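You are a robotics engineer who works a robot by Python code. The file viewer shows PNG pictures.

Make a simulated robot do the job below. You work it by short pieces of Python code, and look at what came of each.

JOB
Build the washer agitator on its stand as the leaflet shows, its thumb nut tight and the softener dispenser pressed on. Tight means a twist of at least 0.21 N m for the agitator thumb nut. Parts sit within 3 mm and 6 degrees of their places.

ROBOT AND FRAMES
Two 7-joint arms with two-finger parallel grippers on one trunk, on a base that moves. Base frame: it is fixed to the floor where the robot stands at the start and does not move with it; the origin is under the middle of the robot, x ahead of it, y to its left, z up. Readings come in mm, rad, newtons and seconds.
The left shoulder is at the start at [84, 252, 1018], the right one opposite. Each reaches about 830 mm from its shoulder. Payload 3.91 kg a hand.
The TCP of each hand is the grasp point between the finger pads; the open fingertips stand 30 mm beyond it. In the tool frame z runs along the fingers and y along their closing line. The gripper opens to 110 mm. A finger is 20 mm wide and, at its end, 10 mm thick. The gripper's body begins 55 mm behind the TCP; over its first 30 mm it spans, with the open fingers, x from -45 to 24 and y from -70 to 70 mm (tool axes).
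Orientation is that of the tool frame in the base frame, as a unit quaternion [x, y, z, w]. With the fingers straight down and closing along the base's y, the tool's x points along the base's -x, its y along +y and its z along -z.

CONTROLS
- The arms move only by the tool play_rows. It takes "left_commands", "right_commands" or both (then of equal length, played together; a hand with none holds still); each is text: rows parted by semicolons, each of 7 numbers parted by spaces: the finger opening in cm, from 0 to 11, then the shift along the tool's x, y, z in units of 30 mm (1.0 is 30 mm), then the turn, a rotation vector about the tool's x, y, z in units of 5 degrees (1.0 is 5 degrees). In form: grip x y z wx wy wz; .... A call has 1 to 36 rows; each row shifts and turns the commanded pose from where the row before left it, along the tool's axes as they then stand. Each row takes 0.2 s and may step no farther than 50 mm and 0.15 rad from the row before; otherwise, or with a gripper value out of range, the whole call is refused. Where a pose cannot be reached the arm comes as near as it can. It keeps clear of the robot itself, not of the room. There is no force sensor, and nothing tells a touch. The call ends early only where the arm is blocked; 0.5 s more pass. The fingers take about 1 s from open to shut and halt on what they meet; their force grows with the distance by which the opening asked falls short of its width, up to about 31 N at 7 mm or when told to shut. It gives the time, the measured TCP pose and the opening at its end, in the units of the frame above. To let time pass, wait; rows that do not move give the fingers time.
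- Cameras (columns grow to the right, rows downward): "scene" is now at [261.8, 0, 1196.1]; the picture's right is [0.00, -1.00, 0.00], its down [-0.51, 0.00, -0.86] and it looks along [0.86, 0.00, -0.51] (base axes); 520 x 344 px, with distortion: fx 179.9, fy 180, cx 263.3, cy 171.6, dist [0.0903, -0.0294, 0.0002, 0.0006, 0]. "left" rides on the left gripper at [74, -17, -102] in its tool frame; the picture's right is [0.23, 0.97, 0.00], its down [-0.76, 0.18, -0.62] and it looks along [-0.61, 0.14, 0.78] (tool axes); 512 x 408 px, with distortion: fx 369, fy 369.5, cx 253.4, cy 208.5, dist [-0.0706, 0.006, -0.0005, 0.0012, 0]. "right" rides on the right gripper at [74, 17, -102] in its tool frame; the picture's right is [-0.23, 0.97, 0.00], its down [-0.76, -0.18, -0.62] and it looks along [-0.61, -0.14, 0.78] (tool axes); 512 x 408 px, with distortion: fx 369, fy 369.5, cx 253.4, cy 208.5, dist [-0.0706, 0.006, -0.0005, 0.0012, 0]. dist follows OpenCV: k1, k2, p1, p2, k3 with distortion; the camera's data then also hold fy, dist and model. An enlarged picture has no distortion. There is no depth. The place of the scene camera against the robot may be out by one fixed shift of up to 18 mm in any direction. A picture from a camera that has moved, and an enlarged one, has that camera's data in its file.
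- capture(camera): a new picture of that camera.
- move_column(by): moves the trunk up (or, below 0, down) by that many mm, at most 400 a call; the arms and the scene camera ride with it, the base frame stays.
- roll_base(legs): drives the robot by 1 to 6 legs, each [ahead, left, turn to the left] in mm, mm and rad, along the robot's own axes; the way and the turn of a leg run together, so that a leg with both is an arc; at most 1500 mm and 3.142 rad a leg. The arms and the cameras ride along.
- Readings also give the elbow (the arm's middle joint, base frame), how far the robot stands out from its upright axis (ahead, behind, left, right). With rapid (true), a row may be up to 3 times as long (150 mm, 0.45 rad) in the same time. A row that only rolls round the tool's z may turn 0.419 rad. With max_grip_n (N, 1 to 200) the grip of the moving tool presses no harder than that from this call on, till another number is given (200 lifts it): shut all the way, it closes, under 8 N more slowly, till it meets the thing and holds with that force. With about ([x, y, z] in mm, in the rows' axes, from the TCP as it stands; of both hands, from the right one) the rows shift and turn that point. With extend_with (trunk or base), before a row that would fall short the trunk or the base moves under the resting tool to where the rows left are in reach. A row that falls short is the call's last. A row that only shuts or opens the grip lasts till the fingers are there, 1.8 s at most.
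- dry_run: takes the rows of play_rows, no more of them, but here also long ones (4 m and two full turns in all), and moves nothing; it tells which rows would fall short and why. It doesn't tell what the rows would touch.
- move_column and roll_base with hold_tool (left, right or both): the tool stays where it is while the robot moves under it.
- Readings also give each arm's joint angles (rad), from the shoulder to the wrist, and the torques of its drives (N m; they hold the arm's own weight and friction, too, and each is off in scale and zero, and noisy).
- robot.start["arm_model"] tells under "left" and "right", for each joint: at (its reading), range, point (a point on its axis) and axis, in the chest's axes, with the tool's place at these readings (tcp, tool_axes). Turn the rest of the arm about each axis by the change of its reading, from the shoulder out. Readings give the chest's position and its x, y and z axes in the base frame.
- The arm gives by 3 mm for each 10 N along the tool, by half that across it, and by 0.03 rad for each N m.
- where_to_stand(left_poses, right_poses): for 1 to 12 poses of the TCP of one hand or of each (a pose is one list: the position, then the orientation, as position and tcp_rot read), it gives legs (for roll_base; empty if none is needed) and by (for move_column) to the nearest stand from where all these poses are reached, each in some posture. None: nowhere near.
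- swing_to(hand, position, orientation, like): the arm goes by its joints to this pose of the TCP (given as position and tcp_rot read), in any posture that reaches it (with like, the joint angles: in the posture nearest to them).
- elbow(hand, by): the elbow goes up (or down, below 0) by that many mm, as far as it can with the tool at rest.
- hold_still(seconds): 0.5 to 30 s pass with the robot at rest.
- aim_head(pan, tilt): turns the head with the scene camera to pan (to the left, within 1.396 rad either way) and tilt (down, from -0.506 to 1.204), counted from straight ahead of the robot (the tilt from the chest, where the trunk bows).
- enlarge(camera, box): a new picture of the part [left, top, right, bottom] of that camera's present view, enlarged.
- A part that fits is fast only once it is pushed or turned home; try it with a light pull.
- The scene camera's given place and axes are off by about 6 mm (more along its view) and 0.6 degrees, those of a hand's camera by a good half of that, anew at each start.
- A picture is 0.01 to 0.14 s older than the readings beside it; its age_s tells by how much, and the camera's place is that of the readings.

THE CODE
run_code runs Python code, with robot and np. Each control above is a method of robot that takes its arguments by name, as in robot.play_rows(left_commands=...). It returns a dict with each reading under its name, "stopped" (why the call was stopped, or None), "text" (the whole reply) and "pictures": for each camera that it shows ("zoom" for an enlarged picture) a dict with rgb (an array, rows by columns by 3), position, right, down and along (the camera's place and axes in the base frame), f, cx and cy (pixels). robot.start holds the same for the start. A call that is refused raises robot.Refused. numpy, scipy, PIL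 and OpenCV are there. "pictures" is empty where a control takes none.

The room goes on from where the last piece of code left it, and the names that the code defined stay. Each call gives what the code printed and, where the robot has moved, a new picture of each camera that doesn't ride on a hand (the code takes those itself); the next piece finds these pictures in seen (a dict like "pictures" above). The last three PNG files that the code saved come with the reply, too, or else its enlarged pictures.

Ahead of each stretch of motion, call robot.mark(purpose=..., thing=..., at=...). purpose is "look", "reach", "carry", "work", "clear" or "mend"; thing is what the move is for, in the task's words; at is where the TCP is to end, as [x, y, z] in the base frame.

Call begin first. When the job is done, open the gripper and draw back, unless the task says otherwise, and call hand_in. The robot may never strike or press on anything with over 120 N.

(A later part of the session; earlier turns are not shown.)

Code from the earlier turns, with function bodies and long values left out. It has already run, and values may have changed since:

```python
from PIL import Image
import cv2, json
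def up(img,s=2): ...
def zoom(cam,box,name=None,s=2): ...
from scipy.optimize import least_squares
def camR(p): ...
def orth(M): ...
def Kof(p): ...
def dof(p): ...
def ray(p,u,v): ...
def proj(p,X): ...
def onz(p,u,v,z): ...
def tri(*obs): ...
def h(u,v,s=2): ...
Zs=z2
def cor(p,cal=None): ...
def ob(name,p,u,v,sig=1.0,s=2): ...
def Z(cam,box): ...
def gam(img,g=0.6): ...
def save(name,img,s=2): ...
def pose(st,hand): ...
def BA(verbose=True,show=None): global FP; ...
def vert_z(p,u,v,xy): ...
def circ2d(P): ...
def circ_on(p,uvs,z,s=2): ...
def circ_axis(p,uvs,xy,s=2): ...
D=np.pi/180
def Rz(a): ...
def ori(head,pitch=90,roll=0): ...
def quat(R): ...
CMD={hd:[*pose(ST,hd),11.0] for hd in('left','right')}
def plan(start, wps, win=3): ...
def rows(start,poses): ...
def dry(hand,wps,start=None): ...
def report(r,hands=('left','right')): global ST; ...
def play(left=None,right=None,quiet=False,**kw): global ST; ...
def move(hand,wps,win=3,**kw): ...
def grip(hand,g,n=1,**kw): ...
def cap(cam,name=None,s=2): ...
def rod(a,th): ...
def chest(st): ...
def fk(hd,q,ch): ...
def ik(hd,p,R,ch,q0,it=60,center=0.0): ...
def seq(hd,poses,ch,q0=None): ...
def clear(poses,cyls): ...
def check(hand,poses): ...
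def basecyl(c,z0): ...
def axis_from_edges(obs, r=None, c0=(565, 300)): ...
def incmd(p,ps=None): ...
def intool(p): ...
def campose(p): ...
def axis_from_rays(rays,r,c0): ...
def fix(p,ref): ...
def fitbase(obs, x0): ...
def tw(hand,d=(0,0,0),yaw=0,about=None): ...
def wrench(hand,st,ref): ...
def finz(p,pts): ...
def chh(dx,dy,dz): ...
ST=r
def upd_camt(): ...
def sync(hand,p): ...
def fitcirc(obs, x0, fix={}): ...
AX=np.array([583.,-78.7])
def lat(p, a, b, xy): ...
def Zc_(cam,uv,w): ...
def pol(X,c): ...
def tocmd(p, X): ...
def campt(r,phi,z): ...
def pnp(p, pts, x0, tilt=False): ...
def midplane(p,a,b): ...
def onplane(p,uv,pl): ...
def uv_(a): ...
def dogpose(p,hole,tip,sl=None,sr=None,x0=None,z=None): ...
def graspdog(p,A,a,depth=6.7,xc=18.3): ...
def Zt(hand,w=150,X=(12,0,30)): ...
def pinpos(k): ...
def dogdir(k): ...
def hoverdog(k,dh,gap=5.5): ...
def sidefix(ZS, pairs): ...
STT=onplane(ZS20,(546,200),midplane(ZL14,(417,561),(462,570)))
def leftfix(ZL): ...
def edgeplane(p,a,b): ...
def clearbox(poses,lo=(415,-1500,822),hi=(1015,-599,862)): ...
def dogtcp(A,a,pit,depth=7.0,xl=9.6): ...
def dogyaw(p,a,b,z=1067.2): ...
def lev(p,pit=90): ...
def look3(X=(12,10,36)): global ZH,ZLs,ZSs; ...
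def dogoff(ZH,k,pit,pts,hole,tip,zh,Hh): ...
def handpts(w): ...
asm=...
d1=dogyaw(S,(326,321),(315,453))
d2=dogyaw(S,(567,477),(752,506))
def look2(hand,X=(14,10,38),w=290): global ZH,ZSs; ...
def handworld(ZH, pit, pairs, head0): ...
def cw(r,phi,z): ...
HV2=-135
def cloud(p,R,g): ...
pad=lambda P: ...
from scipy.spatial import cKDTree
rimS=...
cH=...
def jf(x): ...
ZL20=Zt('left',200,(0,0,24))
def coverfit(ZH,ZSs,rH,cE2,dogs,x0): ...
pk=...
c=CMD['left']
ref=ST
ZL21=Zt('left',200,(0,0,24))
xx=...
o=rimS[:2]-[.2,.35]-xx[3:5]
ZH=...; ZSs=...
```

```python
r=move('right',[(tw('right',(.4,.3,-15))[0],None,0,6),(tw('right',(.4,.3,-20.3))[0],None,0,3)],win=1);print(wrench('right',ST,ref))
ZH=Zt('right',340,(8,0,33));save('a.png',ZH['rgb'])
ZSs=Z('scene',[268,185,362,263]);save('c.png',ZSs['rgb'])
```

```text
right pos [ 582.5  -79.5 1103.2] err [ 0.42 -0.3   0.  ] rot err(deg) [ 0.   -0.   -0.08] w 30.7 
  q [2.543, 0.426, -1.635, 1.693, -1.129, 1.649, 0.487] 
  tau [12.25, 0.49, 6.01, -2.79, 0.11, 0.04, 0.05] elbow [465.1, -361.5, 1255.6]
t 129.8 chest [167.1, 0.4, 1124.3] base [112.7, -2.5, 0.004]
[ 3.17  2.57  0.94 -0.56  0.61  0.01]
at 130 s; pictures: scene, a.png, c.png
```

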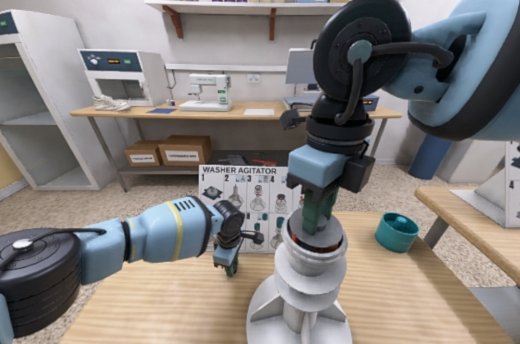

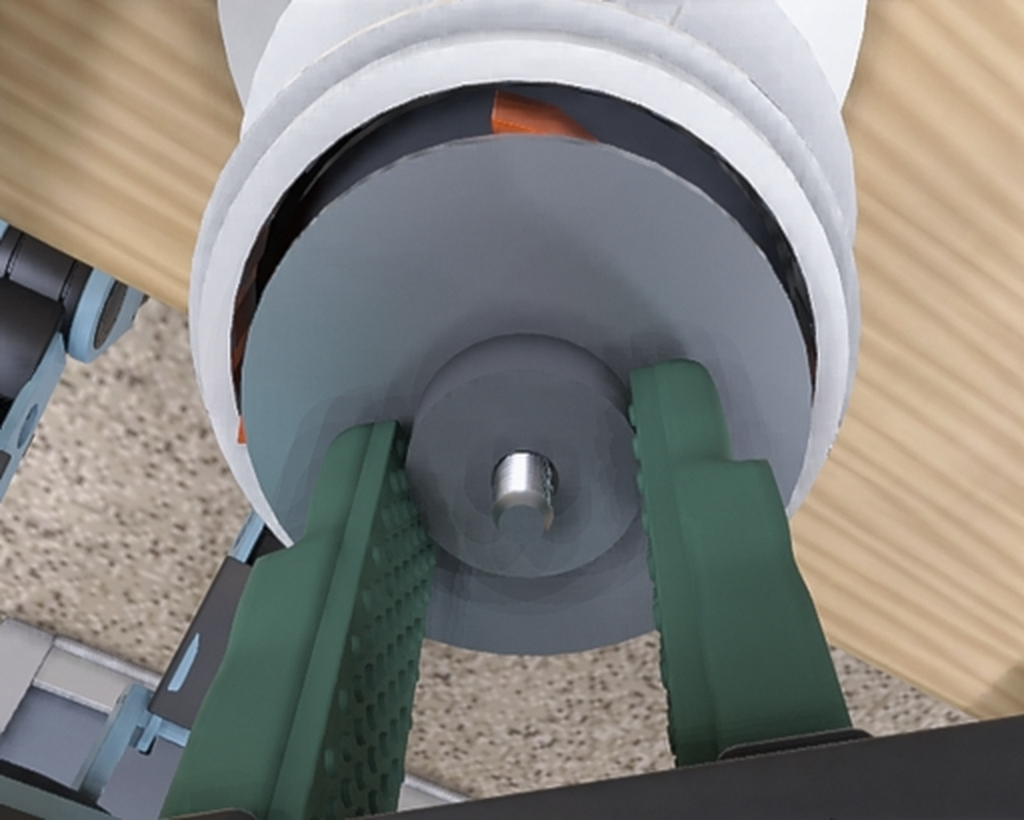

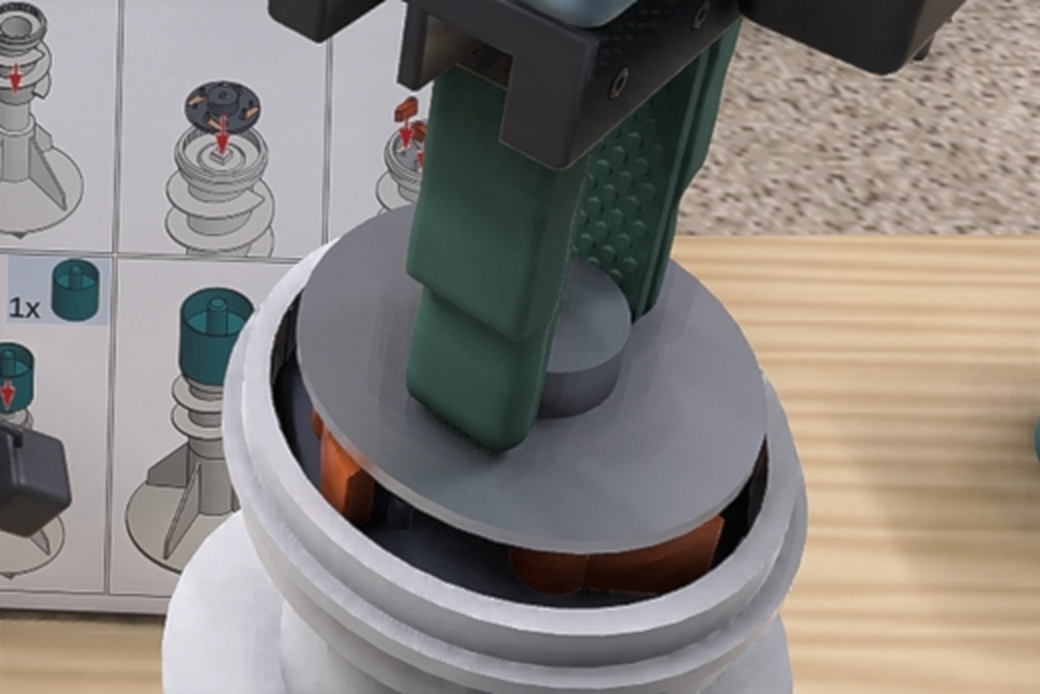

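```python
print('cover top',fitcirc([(cor(ZSs),[(297,330),(312,275),(355,230),(405,205),(308,388),(355,448),(440,505),(545,538),(640,535),(715,505),(760,450),(767,405),(745,345),(700,292)])],[583.3,-78,1071,40.1],{0:583.4}))
pk=[(310,481),(342,534),(394,576),(457,600),(524,605),(590,592),(648,562),(715,393),(690,331),(640,283),(571,251),(496,243),(421,258)]
nh,e=fitcirc([(lev(ZL21),pk)],[0,0,-20,14.96],{3:14.96});print('nut in hand',nh,e,onz(lev(ZL21),*h(511,436),nh[2]+.5))
t,R,_=CMD['right'];DSP=np.array([850.5,-467.5]);HD=-15;PD=55
gD=np.r_[DSP,817];preD=gD-ori(HD,PD)[:,2]*25+[0,0,48]
P0=[(t,R,3.6),(t,R,4.0)]
PR=P0+plan(P0[-1],[(t+[0,0,12],R,4.0,8),(t+[0,-6,42],R,4.0,20),([630,-220,1140],ori(-100,84),4.3,38),([760,-400,1020],ori(-40,64),4.6,42),(preD,ori(HD,PD),4.8,30)])
t0=CMD['left'][0].copy();HN0=88
top=np.r_[STT[:2],1133.5]-Rz(HN0)@[nh[0],nh[1],0]-[0,1.,0]
PLf=[tuple(CMD['left'])]*4+plan(CMD['left'],[(t0+[0,0,18],None,0,12),(t0+[-6,0,130],None,0,36),([665,75,1085],ori(HN0),0,42),([610,-5,1158],None,0,36),(top+[2,8,12],None,0,26),(top,None,0,12)])
n=max(len(PLf),len(PR))
print('hands',[round(cKDTree(cloud(*a)).query(cloud(*b))[0].min()) for a,b in zip(pad(PLf),pad(PR))])
asm2=asm+[(*AX,16.2,1060,1081.5),(*AX,40,1060,1072),(*DSP,52,721,813),(*DSP,15,721,830)]
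print(clear(PR,asm2),clearbox(PR));print(clear([(p-[0,0,6],R,3) for p,R,g in PLf],asm2));check('right',PR)
print(robot.dry_run(left_commands=';'.join(rows(CMD['left'],pad(PLf))),right_commands=';'.join(rows(CMD['right'],pad(PR))))['text'])
```

```text
cover top (array([ 583.4 ,  -78.28, 1071.07,   39.79]), 1.02)
nut in hand [  0.69  -0.17 -21.81  14.96] 0.41 [  0.28  -0.1  -21.31]
hands [224, 224, 226, 231, 241, 247, 237, 222, 216, 218, 188, 157, 142, 142, 146, 150, 167, 190, 208, 223, 241, 264, 295, 327, 351, 359]
[1, 1, 3, 4, 13, 19, 23, 37, 49, 72, 94, 117, 112, 109, 117, 128, 142, 153, 167, 163, 134, 105, 77, 50, 32, 27] [536, 535, 536, 538, 542, 541, 526, 502, 479, 457, 435, 412, 383, 354, 325, 297, 269, 242, 216, 191, 169, 147, 127, 110, 99, 96]
[39, 39, 39, 39, 41, 47, 61, 60, 58, 53, 44, 45, 54, 76, 90, 68, 57, 50, 43, 25, 17, 13, 12]
model: worst err 0.0 margins [0.36 0.36 0.36 0.35 0.33 0.3  0.27 0.25 0.23 0.21 0.21 0.22 0.25 0.28 0.32 0.36 0.42 0.48 0.55 0.63 0.7  0.76 0.78 0.66 0.56 0.52] q [ 2.02  0.83 -1.73  1.07 -1.87  0.86 -2.48] elbow [ 430.55 -476.77 1096.81]
every row is in reach
every row is in reach
at 130 s; pictures: scene
```

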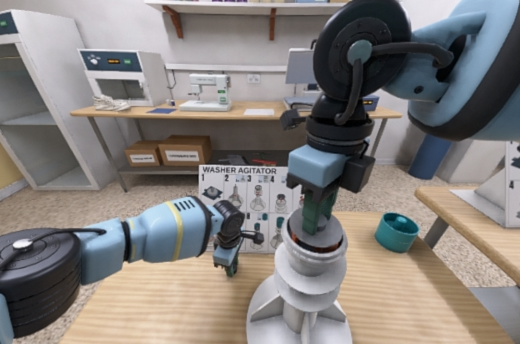

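```python
robot.mark(purpose='carry',thing='thumb nut',at=[*STT[:2],1125])
r=play(left=PLf,right=PR)
ZH=Zt('left',360,(10,0,36));save('a.png',ZH['rgb'])
ZSs=Z('scene',[268,180,362,258]);save('c.png',ZSs['rgb'])
R15=cap('right','b.png');R15['cmd']=list(CMD['right'])
```

```text
left pos [ 582.6  -79.9 1132.3] err [-0.5   0.26 -1.2 ] rot err(deg) [-0.   -0.16 -0.27] w 28.4 
  q [2.546, -0.045, -1.569, 1.232, 2.028, -1.703, 2.841] 
  tau [15.87, 3.19, 7.29, -2.48, 0.01, 0.06, 0.15] elbow [476.4, 205.3, 1268.8]
right pos [ 838.6 -464.8  885.1] err [ 1.95 -1.01 -0.38] rot err(deg) [ 0.06 -0.23  0.2 ] w 47.6 
  q [2.077, 0.813, -1.861, 1.056, -1.801, 0.805, -2.466] 
  tau [14.22, -1.61, 5.42, -1.04, -0.01, -0.34, 0.02] elbow [432.5, -475.1, 1108.7]
t 136.1 chest [166.7, -0.1, 1126.6] base [112.7, -2.5, 0.004]
at 136 s; pictures: scene, a.png, c.png, b.png
```

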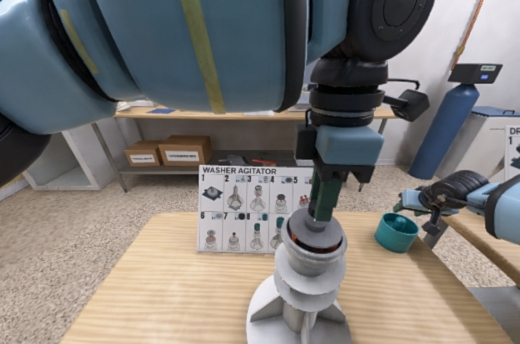

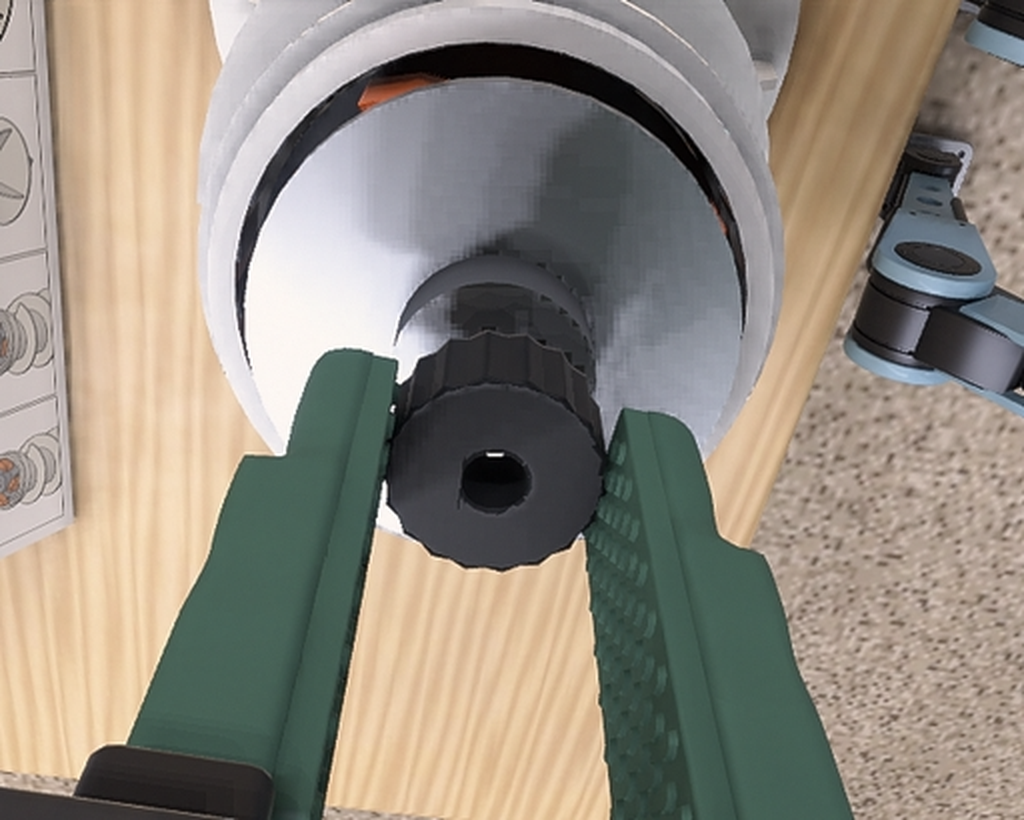

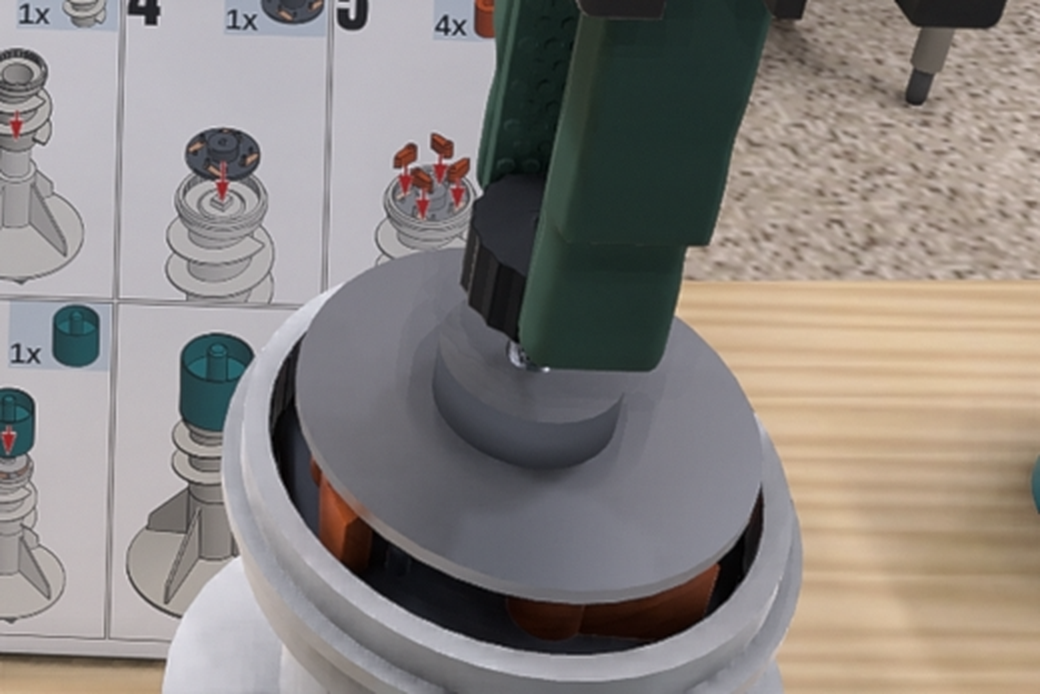

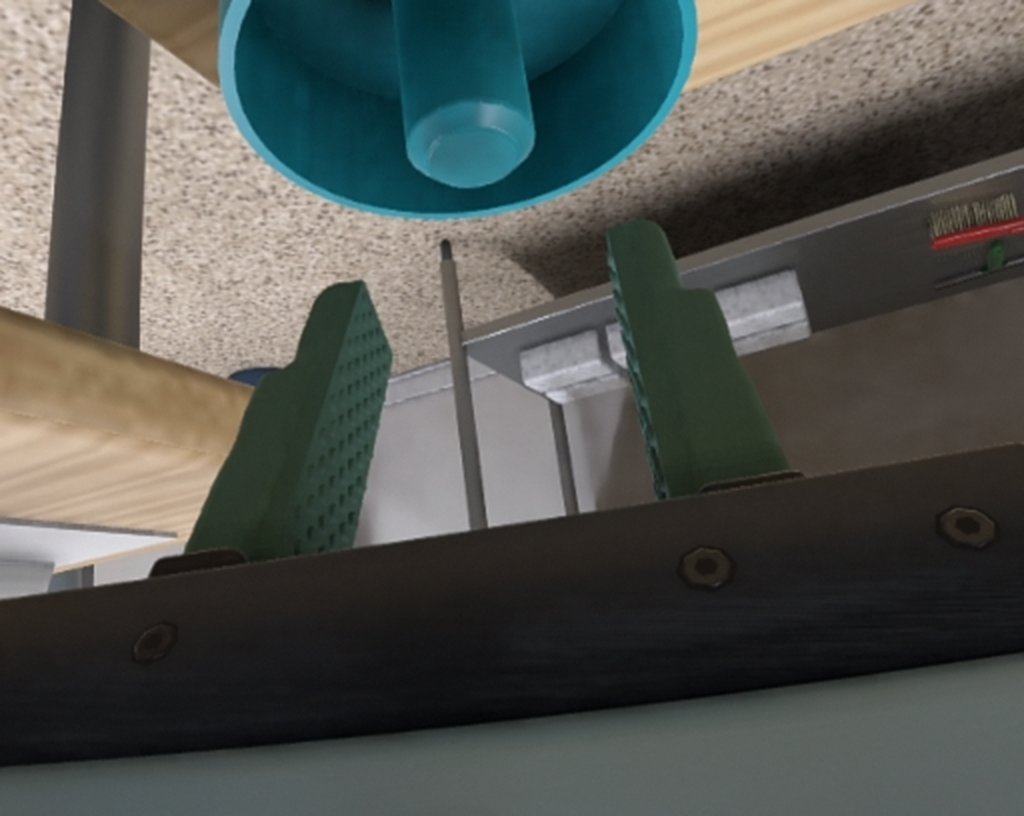

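```python
cvL=[(244,300),(255,235),(290,172),(350,118),(420,86),(495,76),(570,88),(640,125),(700,190),(735,265),(743,330),(730,400),(706,460),(250,370),(280,448),(383,527)]
for fx in({3:40.1},{2:-61.3}):
    c_,e=fitcirc([(lev(ZH),cvL)],[0,0,-61,40.1],fx);print(c_,e,'nut->cover',Rz(HN0)[:2,:2]@(c_[:2]-[.45,-.13]))
cS,e=fitcirc([(cor(ZSs),[(295,385),(310,325),(350,280),(410,254),(460,249),(305,440),(352,500),(437,557),(540,589),(635,587),(710,556),(755,502),(762,455),(742,398),(700,345)])],[583.3,-78,1071,40.1],{2:1071.1});print('cover scene',cS,e)
for uv in((462,282),(472,218)):
    o_,d_=ray(cor(ZSs),*h(*uv));n_=np.array([-d_[1],d_[0]])/np.hypot(*d_[:2]);print('side offset',n_,(o_[:2]-cS[:2])@n_-14.8)
```

```text
[  0.94  -0.79 -60.36  40.1 ] 1.52 nut->cover [0.68 0.47]
[  1.37  -0.71 -61.3   40.35] 1.52 nut->cover [0.61 0.9 ]
cover scene [ 582.55  -77.95 1071.1    39.86] 0.87
side offset [0.31 0.95] -1.5279935864034808
side offset [0.31 0.95] -1.3643088700884416
at 136 s; pictures: none, as the robot has not moved
```

```python
ref=ST
r=move('left',[(tw('left',(.6,1.0,-2.8))[0],None,0,1.5)],win=1)
ZH=Zt('left',360,(10,0,36));save('a.png',ZH['rgb'])
ZSs=Z('scene',[268,180,362,258]);save('c.png',ZSs['rgb'])
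```

```text
left pos [ 582.2  -77.8 1131.1] err [-1.5   1.36  0.4 ] rot err(deg) [ 0.08 -0.08 -0.27] w 28.4 
  q [2.543, -0.04, -1.571, 1.237, 2.026, -1.702, 2.841] 
  tau [15.55, 3.82, 7.3, -2.74, -0.02, 0.08, 0.13] elbow [477.8, 207.0, 1268.3]
t 137.0 chest [166.7, 0.0, 1126.5] base [112.7, -2.4, 0.004]
at 137 s; pictures: scene, a.png, c.png
```

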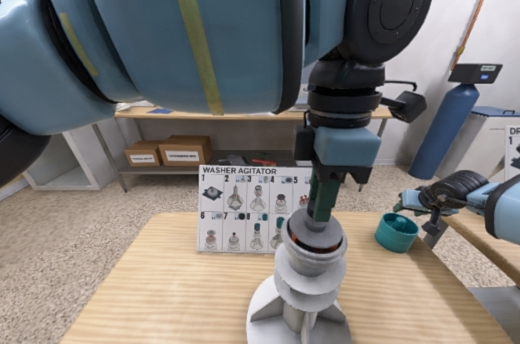

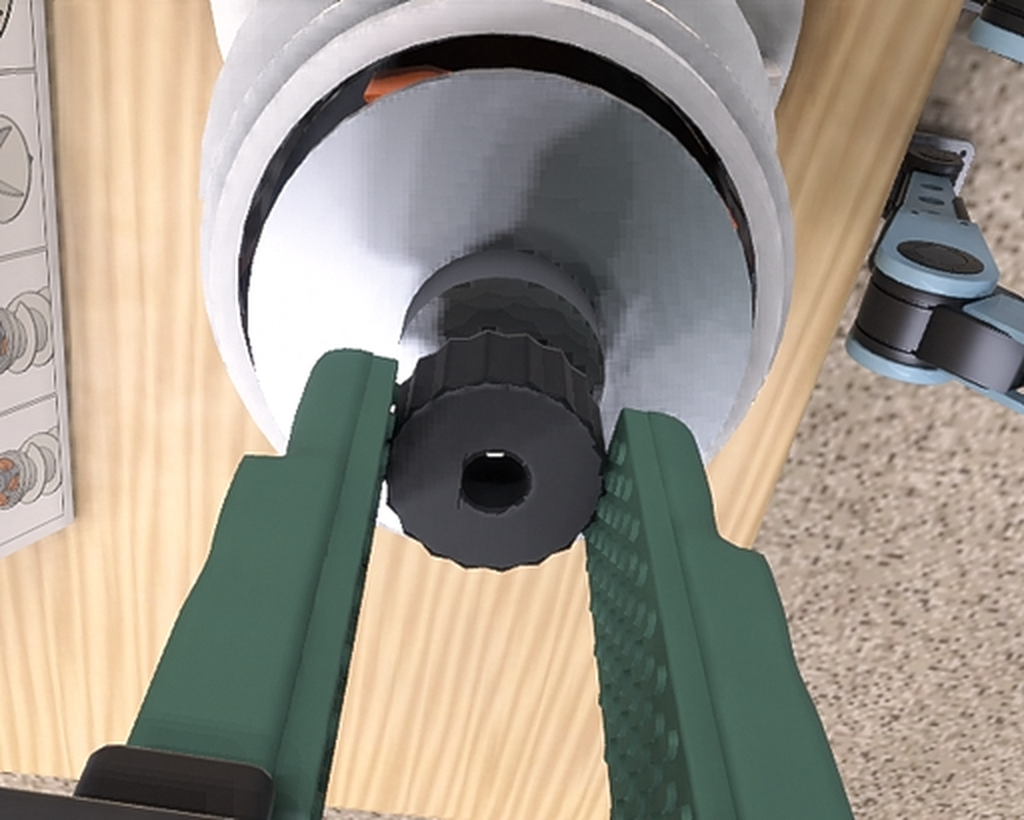

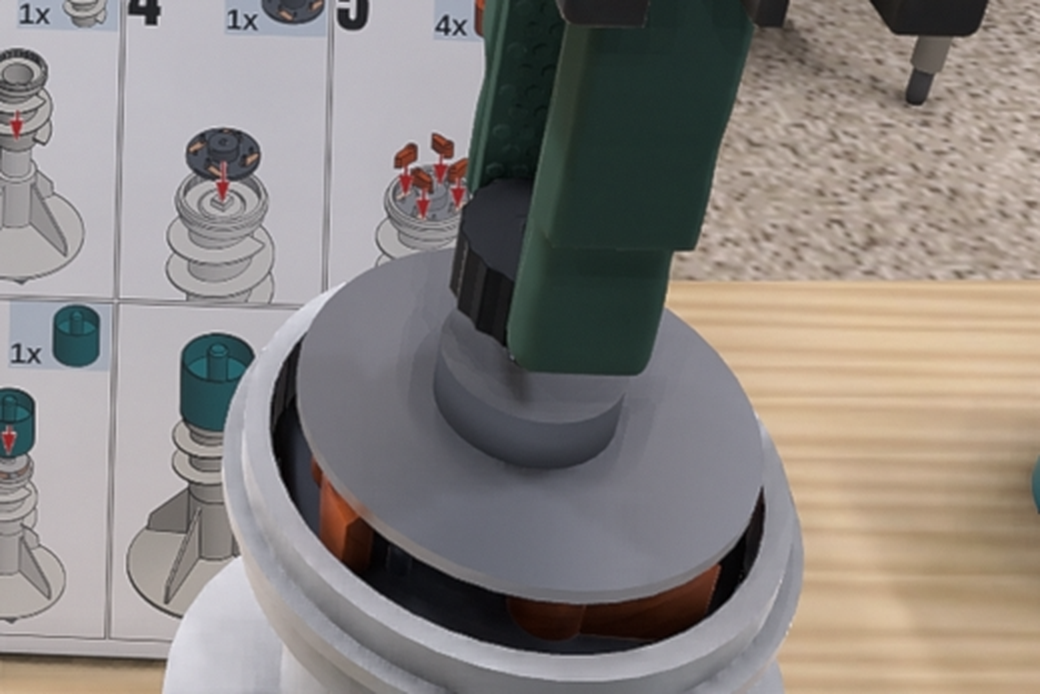

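```python
from scipy.ndimage import map_coordinates,gaussian_filter
def autocirc(p,x0,angs,fix={},srch=(7,3,2),sign=0,draw=None):
    G=gaussian_filter(p['rgb'].astype(float).mean(2),.7);x=np.array(x0,float);a=np.array(angs)*D;k=[i for i in range(4) if i not in fix]
    for i,v in fix.items():x[i]=v
    C=lambda x,dr=0:np.c_[x[0]+(x[3]+dr)*np.cos(a),x[1]+(x[3]+dr)*np.sin(a),np.full(len(a),x[2])]
    for sr in srch:
        U=proj(p,C(x));a0=a;a=a0+.01;T=proj(p,C(x))-U;a=a0;N=np.c_[T[:,1],-T[:,0]];N/=np.linalg.norm(N,axis=1)[:,None];N*=np.sign(((proj(p,C(x,1))-U)*N).sum(1))[:,None]
        s=np.arange(-sr,sr+.01,.2);Q=U[:,None]+s[None,:,None]*N[:,None];I=map_coordinates(G,[Q[...,1],Q[...,0]],order=3,mode='nearest');g=np.gradient(I,axis=1)/.2;g=np.abs(g) if not sign else g*sign
        j=g.argmax(1);E=U+s[j][:,None]*N;ok=(g.max(1)>3)&(j>0)&(j<len(s)-1)
        def f(y):
            z=x.copy();z[k]=y;return ((proj(p,C(z))-E)*N).sum(1)[ok]
        r=least_squares(f,x[k],loss='cauchy',f_scale=.4);x[k]=r.x
    if draw:
        im=up(p['rgb']).copy()
        for e_ in E[ok]: cv2.circle(im,(int(round(e_[0]*2+.5)),int(round(e_[1]*2+.5))),2,(255,0,0),-1)
        Image.fromarray(im).save(draw)
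    return x,round(float(np.median(np.abs(r.fun))),2),int(ok.sum())
CA=np.arange(75,286,3)
def trackcover(hand='left',z0=-59,draw=None,xy=(.5,0)):
    global ZH
    ZH=Zt(hand,400,(10,0,34));return autocirc(lev(ZH),[*xy,z0,40.1],CA,{3:40.1},sign=-1,draw=draw)
print(trackcover(draw='a.png'))
for uv in((451,286),(461,222)):
    o_,d_=ray(cor(ZSs),*h(*uv));n_=np.array([-d_[1],d_[0]])/np.hypot(*d_[:2]);print('side offset',n_,(o_[:2]-cS[:2])@n_-14.8)
```

```text
(array([ -0.15,   0.07, -61.6 ,  40.1 ]), 0.47, 69)
side offset [0.3  0.95] 0.2686039198535113
side offset [0.3  0.95] 0.39050998647587143
at 137 s; pictures: a.png
```

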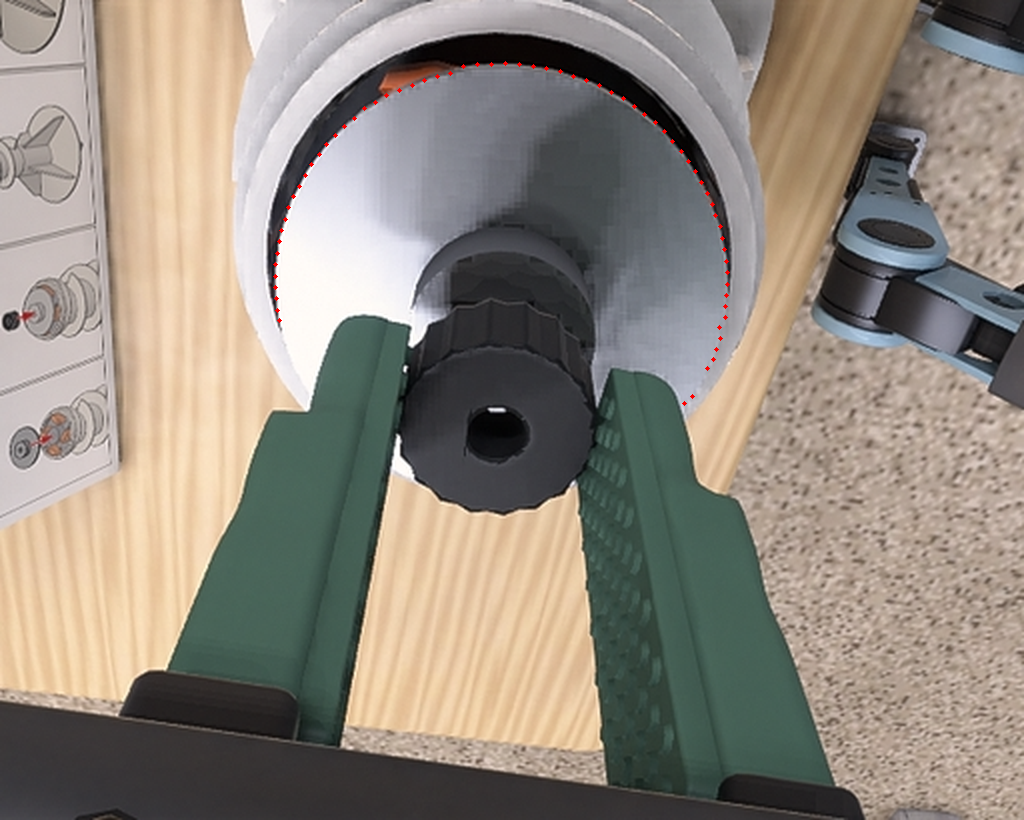

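```python
ref=ST
r=move('left',[(tw('left',(0,-.3,-7))[0],None,0,2.4)],win=1);print(wrench('left',ST,ref))
print(trackcover(z0=-54,draw='a.png'),campose(ZH)[0])
ZSs=Z('scene',[268,180,362,258]);save('c.png',ZSs['rgb'])
```

```text
left pos [ 583.9  -78.  1122.7] err [ 0.2   1.46 -1.  ] rot err(deg) [-0.08 -0.08 -0.27] w 28.4 
  q [2.531, -0.033, -1.574, 1.258, 2.018, -1.688, 2.85] 
  tau [15.65, 4.18, 7.54, -2.9, -0.12, -0.31, 0.14] elbow [483.6, 210.4, 1266.1]
t 137.9 chest [166.9, -0.3, 1126.5] base [112.7, -2.5, 0.004]
[-0.16 -0.73 -1.41 -0.24 -0.05 -0.01]
(array([  0.73,  -0.06, -53.03,  40.1 ]), 0.35, 67) [ 584.05  -80.61 1122.94]
at 138 s; pictures: scene, a.png, c.png
```

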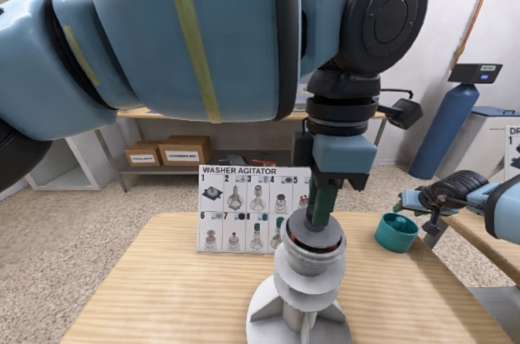

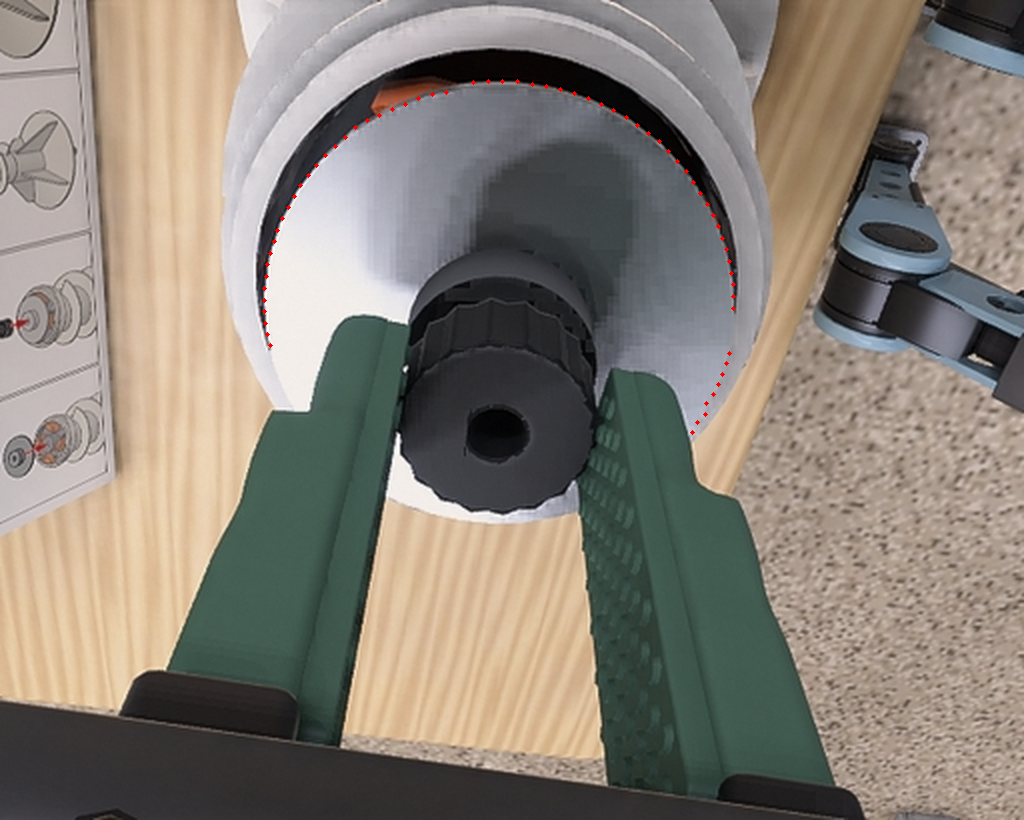

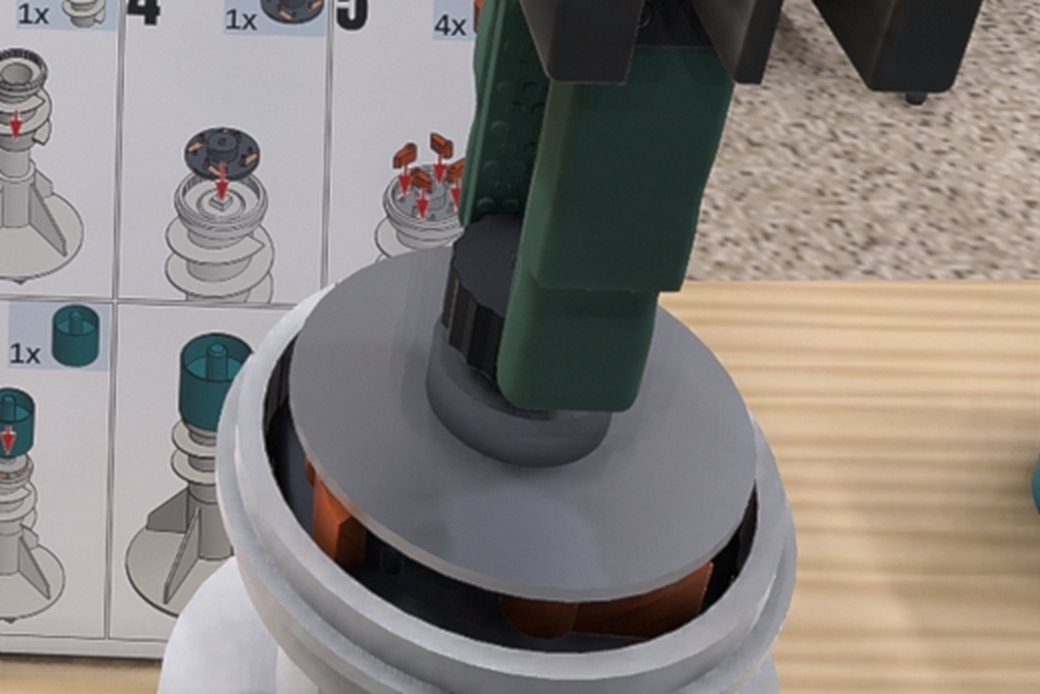

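```python
r=move('left',[(tw('left',(-.2,-.9,-3.5))[0],None,0,1.8)],win=1);print(wrench('left',ST,ref))
print(trackcover(z0=-51,draw='a.png'),campose(ZH)[0])
ZSs=Z('scene',[268,180,362,258]);save('c.png',ZSs['rgb'])
```

```text
left pos [ 582.7  -77.4 1124. ] err [-0.8   2.96  3.8 ] rot err(deg) [-0.08 -0.08 -0.27] w 28.4 
  q [2.531, -0.037, -1.574, 1.255, 2.016, -1.689, 2.85] 
  tau [14.63, 2.75, 5.98, -2.05, -0.1, -0.29, 0.21] elbow [480.8, 207.4, 1264.9]
t 138.8 chest [166.5, -0.2, 1126.6] base [112.7, -2.5, 0.004]
[ 0.56  0.54  3.19 -0.48  0.1  -0.08]
(array([  0.63,  -0.11, -53.2 ,  40.1 ]), 0.49, 65) [ 584.04  -81.38 1125.13]
at 139 s; pictures: scene, a.png, c.png
```

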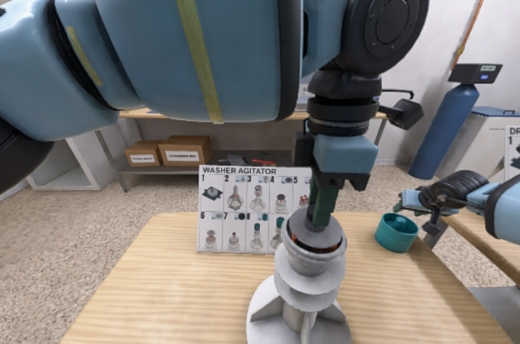

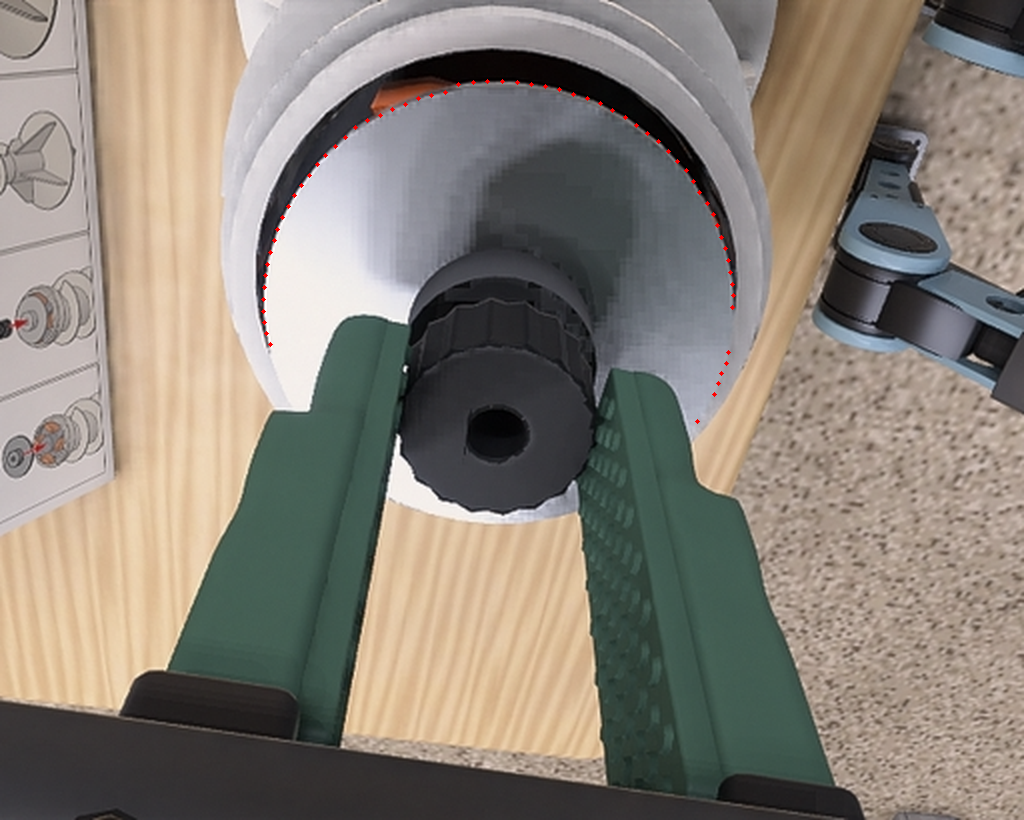

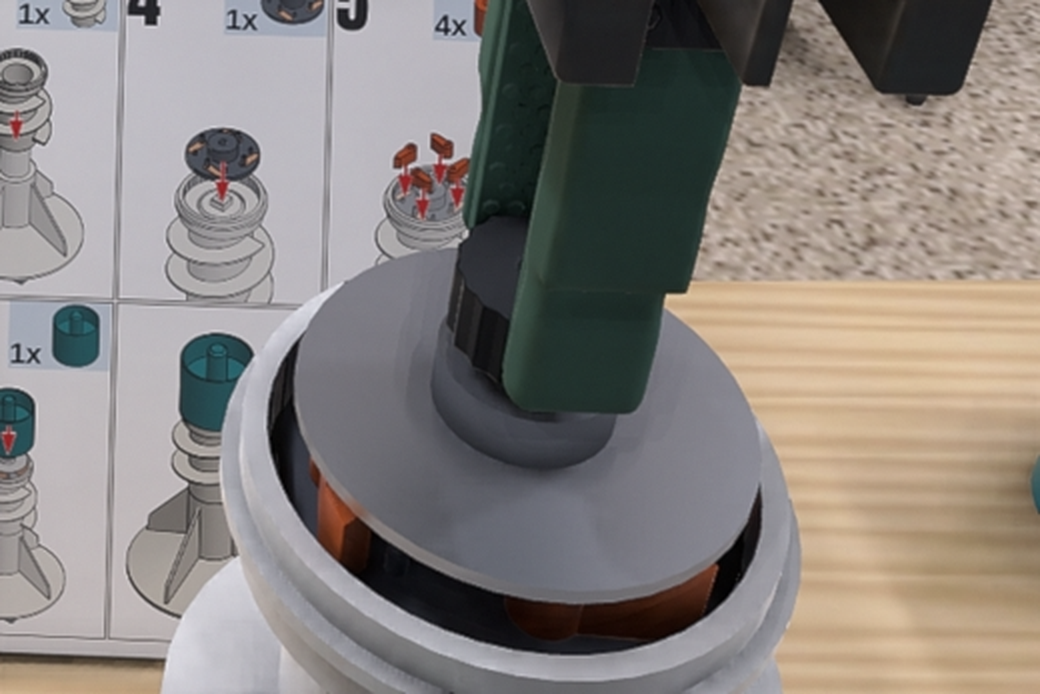

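```python
import inspect
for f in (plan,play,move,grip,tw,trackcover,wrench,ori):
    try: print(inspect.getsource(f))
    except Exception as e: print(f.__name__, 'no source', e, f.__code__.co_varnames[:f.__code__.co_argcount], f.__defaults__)
print(CMD)
print(ST.keys())
for k,v in ST.items():
    if k not in('text','pictures'): print(k,v)
```

```text
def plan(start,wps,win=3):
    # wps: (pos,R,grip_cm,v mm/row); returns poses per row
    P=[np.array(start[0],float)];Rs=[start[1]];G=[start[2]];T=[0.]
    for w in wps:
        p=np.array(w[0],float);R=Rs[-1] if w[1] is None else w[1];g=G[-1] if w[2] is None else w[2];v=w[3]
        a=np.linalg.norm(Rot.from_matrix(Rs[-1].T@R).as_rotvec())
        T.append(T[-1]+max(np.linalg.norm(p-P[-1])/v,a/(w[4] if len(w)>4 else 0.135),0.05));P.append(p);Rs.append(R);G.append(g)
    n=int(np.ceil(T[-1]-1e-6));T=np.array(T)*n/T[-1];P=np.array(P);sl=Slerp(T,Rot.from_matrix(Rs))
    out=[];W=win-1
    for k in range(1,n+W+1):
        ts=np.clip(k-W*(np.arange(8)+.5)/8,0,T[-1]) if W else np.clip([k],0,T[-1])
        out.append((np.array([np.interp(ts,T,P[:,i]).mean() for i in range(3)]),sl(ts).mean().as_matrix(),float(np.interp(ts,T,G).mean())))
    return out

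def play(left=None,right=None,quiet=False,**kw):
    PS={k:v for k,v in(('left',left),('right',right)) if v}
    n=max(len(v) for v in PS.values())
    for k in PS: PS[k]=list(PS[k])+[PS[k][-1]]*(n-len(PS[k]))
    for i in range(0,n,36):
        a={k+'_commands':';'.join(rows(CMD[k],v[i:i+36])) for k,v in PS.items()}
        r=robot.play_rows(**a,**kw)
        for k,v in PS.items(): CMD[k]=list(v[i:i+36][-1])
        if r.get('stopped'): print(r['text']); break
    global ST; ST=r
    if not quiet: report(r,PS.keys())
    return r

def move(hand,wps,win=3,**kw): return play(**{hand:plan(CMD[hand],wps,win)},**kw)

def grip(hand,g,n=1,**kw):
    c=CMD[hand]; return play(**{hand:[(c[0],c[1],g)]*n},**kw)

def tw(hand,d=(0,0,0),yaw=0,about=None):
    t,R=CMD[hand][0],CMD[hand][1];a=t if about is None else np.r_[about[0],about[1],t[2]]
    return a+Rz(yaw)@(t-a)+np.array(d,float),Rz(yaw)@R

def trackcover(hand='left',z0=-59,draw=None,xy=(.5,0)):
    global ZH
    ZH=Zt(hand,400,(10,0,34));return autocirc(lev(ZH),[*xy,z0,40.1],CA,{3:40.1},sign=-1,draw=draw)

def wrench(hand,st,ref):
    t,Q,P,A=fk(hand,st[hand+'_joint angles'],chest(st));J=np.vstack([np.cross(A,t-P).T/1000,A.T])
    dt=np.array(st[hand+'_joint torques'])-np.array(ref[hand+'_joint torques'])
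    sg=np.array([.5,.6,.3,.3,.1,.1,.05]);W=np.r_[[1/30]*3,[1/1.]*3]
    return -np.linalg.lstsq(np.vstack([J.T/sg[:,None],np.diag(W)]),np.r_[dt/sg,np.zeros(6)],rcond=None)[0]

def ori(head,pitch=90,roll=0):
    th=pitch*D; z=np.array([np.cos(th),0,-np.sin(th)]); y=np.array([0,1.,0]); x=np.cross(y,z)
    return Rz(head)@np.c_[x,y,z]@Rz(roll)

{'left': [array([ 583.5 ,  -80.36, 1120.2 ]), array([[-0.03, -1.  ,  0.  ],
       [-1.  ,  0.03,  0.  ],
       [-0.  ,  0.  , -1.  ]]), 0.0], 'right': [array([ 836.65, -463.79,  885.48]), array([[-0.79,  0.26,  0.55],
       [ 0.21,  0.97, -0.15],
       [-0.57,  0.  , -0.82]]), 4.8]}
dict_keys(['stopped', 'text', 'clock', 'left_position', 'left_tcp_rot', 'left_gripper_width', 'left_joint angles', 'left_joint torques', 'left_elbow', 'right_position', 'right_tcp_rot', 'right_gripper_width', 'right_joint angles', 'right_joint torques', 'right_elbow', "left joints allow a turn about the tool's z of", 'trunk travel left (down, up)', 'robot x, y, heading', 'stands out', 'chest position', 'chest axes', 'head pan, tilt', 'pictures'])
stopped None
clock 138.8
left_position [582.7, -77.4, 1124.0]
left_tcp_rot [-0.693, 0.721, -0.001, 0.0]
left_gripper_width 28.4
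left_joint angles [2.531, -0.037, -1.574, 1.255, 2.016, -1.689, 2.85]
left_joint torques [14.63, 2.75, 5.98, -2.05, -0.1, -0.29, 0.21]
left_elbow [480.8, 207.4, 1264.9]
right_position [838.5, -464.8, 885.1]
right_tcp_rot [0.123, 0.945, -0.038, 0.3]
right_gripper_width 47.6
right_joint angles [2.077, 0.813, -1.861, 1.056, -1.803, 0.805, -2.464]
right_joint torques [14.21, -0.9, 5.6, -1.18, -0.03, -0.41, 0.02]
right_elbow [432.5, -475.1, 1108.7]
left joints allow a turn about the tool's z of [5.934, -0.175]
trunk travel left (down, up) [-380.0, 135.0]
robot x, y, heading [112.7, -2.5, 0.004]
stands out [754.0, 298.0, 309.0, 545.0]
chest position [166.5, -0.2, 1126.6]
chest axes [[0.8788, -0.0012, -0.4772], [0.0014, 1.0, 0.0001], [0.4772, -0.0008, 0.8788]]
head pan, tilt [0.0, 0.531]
at 139 s; pictures: none, as the robot has not moved
```

```python
print(trackcover(draw='tc'))
cap('left','l0')
Z('scene',[268,180,362,258])
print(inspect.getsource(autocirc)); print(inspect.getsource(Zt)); print(CA)
print(ST['text'])
```

```text
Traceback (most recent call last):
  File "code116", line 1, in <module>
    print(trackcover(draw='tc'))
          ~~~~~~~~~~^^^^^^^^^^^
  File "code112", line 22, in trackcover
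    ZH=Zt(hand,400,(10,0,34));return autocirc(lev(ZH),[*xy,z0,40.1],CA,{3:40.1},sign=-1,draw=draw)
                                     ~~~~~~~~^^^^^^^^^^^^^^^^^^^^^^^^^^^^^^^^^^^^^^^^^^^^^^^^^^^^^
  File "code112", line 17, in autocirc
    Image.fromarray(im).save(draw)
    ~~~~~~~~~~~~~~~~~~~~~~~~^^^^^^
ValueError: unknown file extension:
at 139 s; pictures: 394_zoom.png
```

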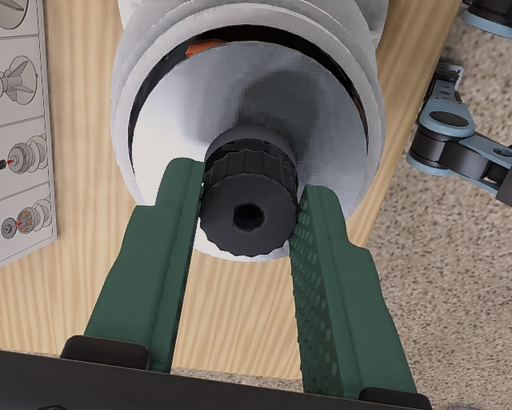

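```python
print(trackcover(draw='tc.png'))
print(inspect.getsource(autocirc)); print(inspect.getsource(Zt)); print(CA)
print(ST['text'])
Zs=Z('scene',[268,180,362,258]); save('zs',Zs['rgb'])
```

```text
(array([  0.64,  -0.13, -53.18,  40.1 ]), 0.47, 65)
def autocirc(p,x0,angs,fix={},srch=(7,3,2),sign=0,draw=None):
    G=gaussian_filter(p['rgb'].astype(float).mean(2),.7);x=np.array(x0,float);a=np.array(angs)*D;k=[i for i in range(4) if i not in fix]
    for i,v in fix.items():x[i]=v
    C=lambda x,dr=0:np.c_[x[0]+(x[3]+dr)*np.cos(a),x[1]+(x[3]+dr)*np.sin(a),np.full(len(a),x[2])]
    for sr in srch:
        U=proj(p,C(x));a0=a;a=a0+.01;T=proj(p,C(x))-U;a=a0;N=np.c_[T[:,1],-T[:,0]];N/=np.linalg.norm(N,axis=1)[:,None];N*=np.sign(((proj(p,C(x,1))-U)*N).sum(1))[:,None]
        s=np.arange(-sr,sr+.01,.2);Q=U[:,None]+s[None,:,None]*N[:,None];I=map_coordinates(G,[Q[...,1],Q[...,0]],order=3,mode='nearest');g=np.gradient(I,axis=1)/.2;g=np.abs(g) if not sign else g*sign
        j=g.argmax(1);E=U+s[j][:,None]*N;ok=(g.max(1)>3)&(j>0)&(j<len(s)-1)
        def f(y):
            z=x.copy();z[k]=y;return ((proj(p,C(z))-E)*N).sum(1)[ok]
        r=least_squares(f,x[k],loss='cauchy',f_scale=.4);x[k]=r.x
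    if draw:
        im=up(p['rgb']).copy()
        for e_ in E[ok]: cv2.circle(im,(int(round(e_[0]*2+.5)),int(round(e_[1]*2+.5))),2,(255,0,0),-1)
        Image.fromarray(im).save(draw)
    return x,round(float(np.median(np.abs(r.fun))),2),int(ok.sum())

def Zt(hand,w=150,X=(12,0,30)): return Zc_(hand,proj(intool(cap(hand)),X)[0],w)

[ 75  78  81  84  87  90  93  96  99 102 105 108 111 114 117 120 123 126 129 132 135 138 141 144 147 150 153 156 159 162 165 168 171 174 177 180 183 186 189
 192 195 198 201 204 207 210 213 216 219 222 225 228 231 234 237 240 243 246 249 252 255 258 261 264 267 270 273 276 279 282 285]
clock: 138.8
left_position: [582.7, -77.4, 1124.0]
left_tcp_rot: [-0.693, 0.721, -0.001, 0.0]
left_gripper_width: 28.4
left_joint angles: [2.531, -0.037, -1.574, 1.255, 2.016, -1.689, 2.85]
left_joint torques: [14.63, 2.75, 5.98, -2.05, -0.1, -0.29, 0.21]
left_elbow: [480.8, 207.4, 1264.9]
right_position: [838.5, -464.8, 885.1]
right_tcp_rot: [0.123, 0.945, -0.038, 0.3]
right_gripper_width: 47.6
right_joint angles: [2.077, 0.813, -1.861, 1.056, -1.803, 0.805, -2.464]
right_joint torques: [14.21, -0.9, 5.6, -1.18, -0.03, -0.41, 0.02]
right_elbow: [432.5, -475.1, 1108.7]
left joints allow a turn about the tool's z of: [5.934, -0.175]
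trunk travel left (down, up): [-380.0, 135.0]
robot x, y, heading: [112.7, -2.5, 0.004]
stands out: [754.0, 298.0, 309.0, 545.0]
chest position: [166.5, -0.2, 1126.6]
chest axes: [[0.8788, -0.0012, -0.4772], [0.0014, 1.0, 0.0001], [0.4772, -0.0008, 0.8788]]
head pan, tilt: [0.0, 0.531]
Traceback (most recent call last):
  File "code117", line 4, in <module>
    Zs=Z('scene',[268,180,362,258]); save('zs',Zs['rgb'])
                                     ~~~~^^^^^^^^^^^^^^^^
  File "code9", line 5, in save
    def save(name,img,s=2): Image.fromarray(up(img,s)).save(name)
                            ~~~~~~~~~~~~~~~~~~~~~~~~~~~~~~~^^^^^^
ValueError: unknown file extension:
at 139 s; pictures: tc.png
```

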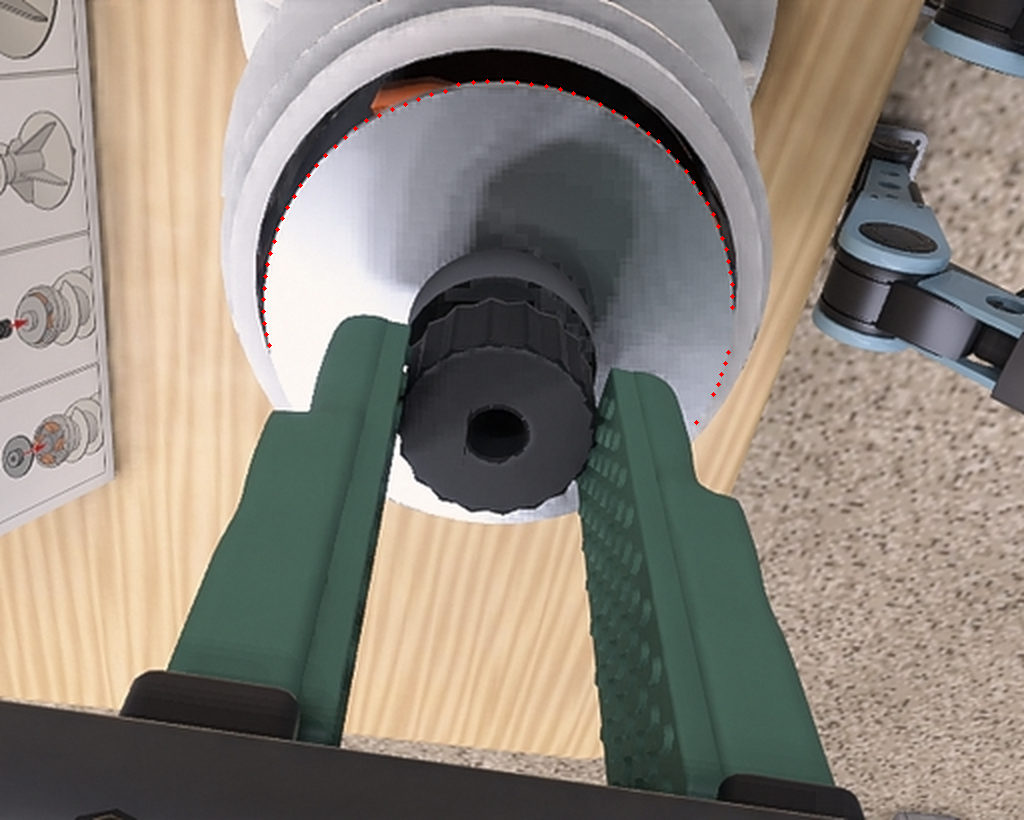

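```python
S0=cap('scene'); ZS0=Z('scene',[230,170,400,300]); save('zs0.png',ZS0['rgb'])
def roll(hand,deg,rate=0.25,g=None,ease=True,**kw):
    # pure roll about the tool z (+ = clockwise from above)
    c=CMD[hand];tot=deg*D;n=max(1,int(np.ceil(abs(tot)/rate)))
    w=np.ones(n)
    if ease and n>=3: w=np.r_[.5,np.ones(n-1),.5]
    a=np.cumsum(w)/w.sum()*tot
    return [(c[0],c[1]@Rz(x/D),c[2] if g is None else g) for x in a]
ps=roll('left',160,0.22)
print(rows(CMD['left'],ps)[:3])
REF=ST
robot.mark(purpose='work',thing='agitator thumb nut',at=[583,-79,1123])
r=play(left=ps)
print(ST['left_joint torques'],ST['left_joint angles'])
print(trackcover(z0=-53,draw='tc.png'))
```

```text
['0.000 0.00000 0.00000 0.00000 0.00000 -0.00000 1.23077', '0.000 0.00000 0.00000 0.00000 -0.00000 -0.00000 2.46154', '0.000 0.00000 0.00000 0.00000 -0.00000 0.00000 2.46154']
left pos [ 582.5  -77.6 1122.5] err [-1.    2.76  2.3 ] rot err(deg) [-0.03  0.16 -0.18] w 28.4 
  q [2.424, -0.045, -1.424, 1.251, 1.878, -1.798, 0.099] 
  tau [15.02, 2.52, 6.8, -1.44, -0.09, 0.22, 0.14] elbow [497.0, 209.0, 1232.9]
t 142.0 chest [166.5, 0.2, 1126.1] base [112.7, -2.5, 0.004]
[15.02, 2.52, 6.8, -1.44, -0.09, 0.22, 0.14] [2.424, -0.045, -1.424, 1.251, 1.878, -1.798, 0.099]
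(array([  1.13,  -0.25, -53.15,  40.1 ]), 0.39, 64)
at 142 s; pictures: scene, zs0.png, tc.png
```

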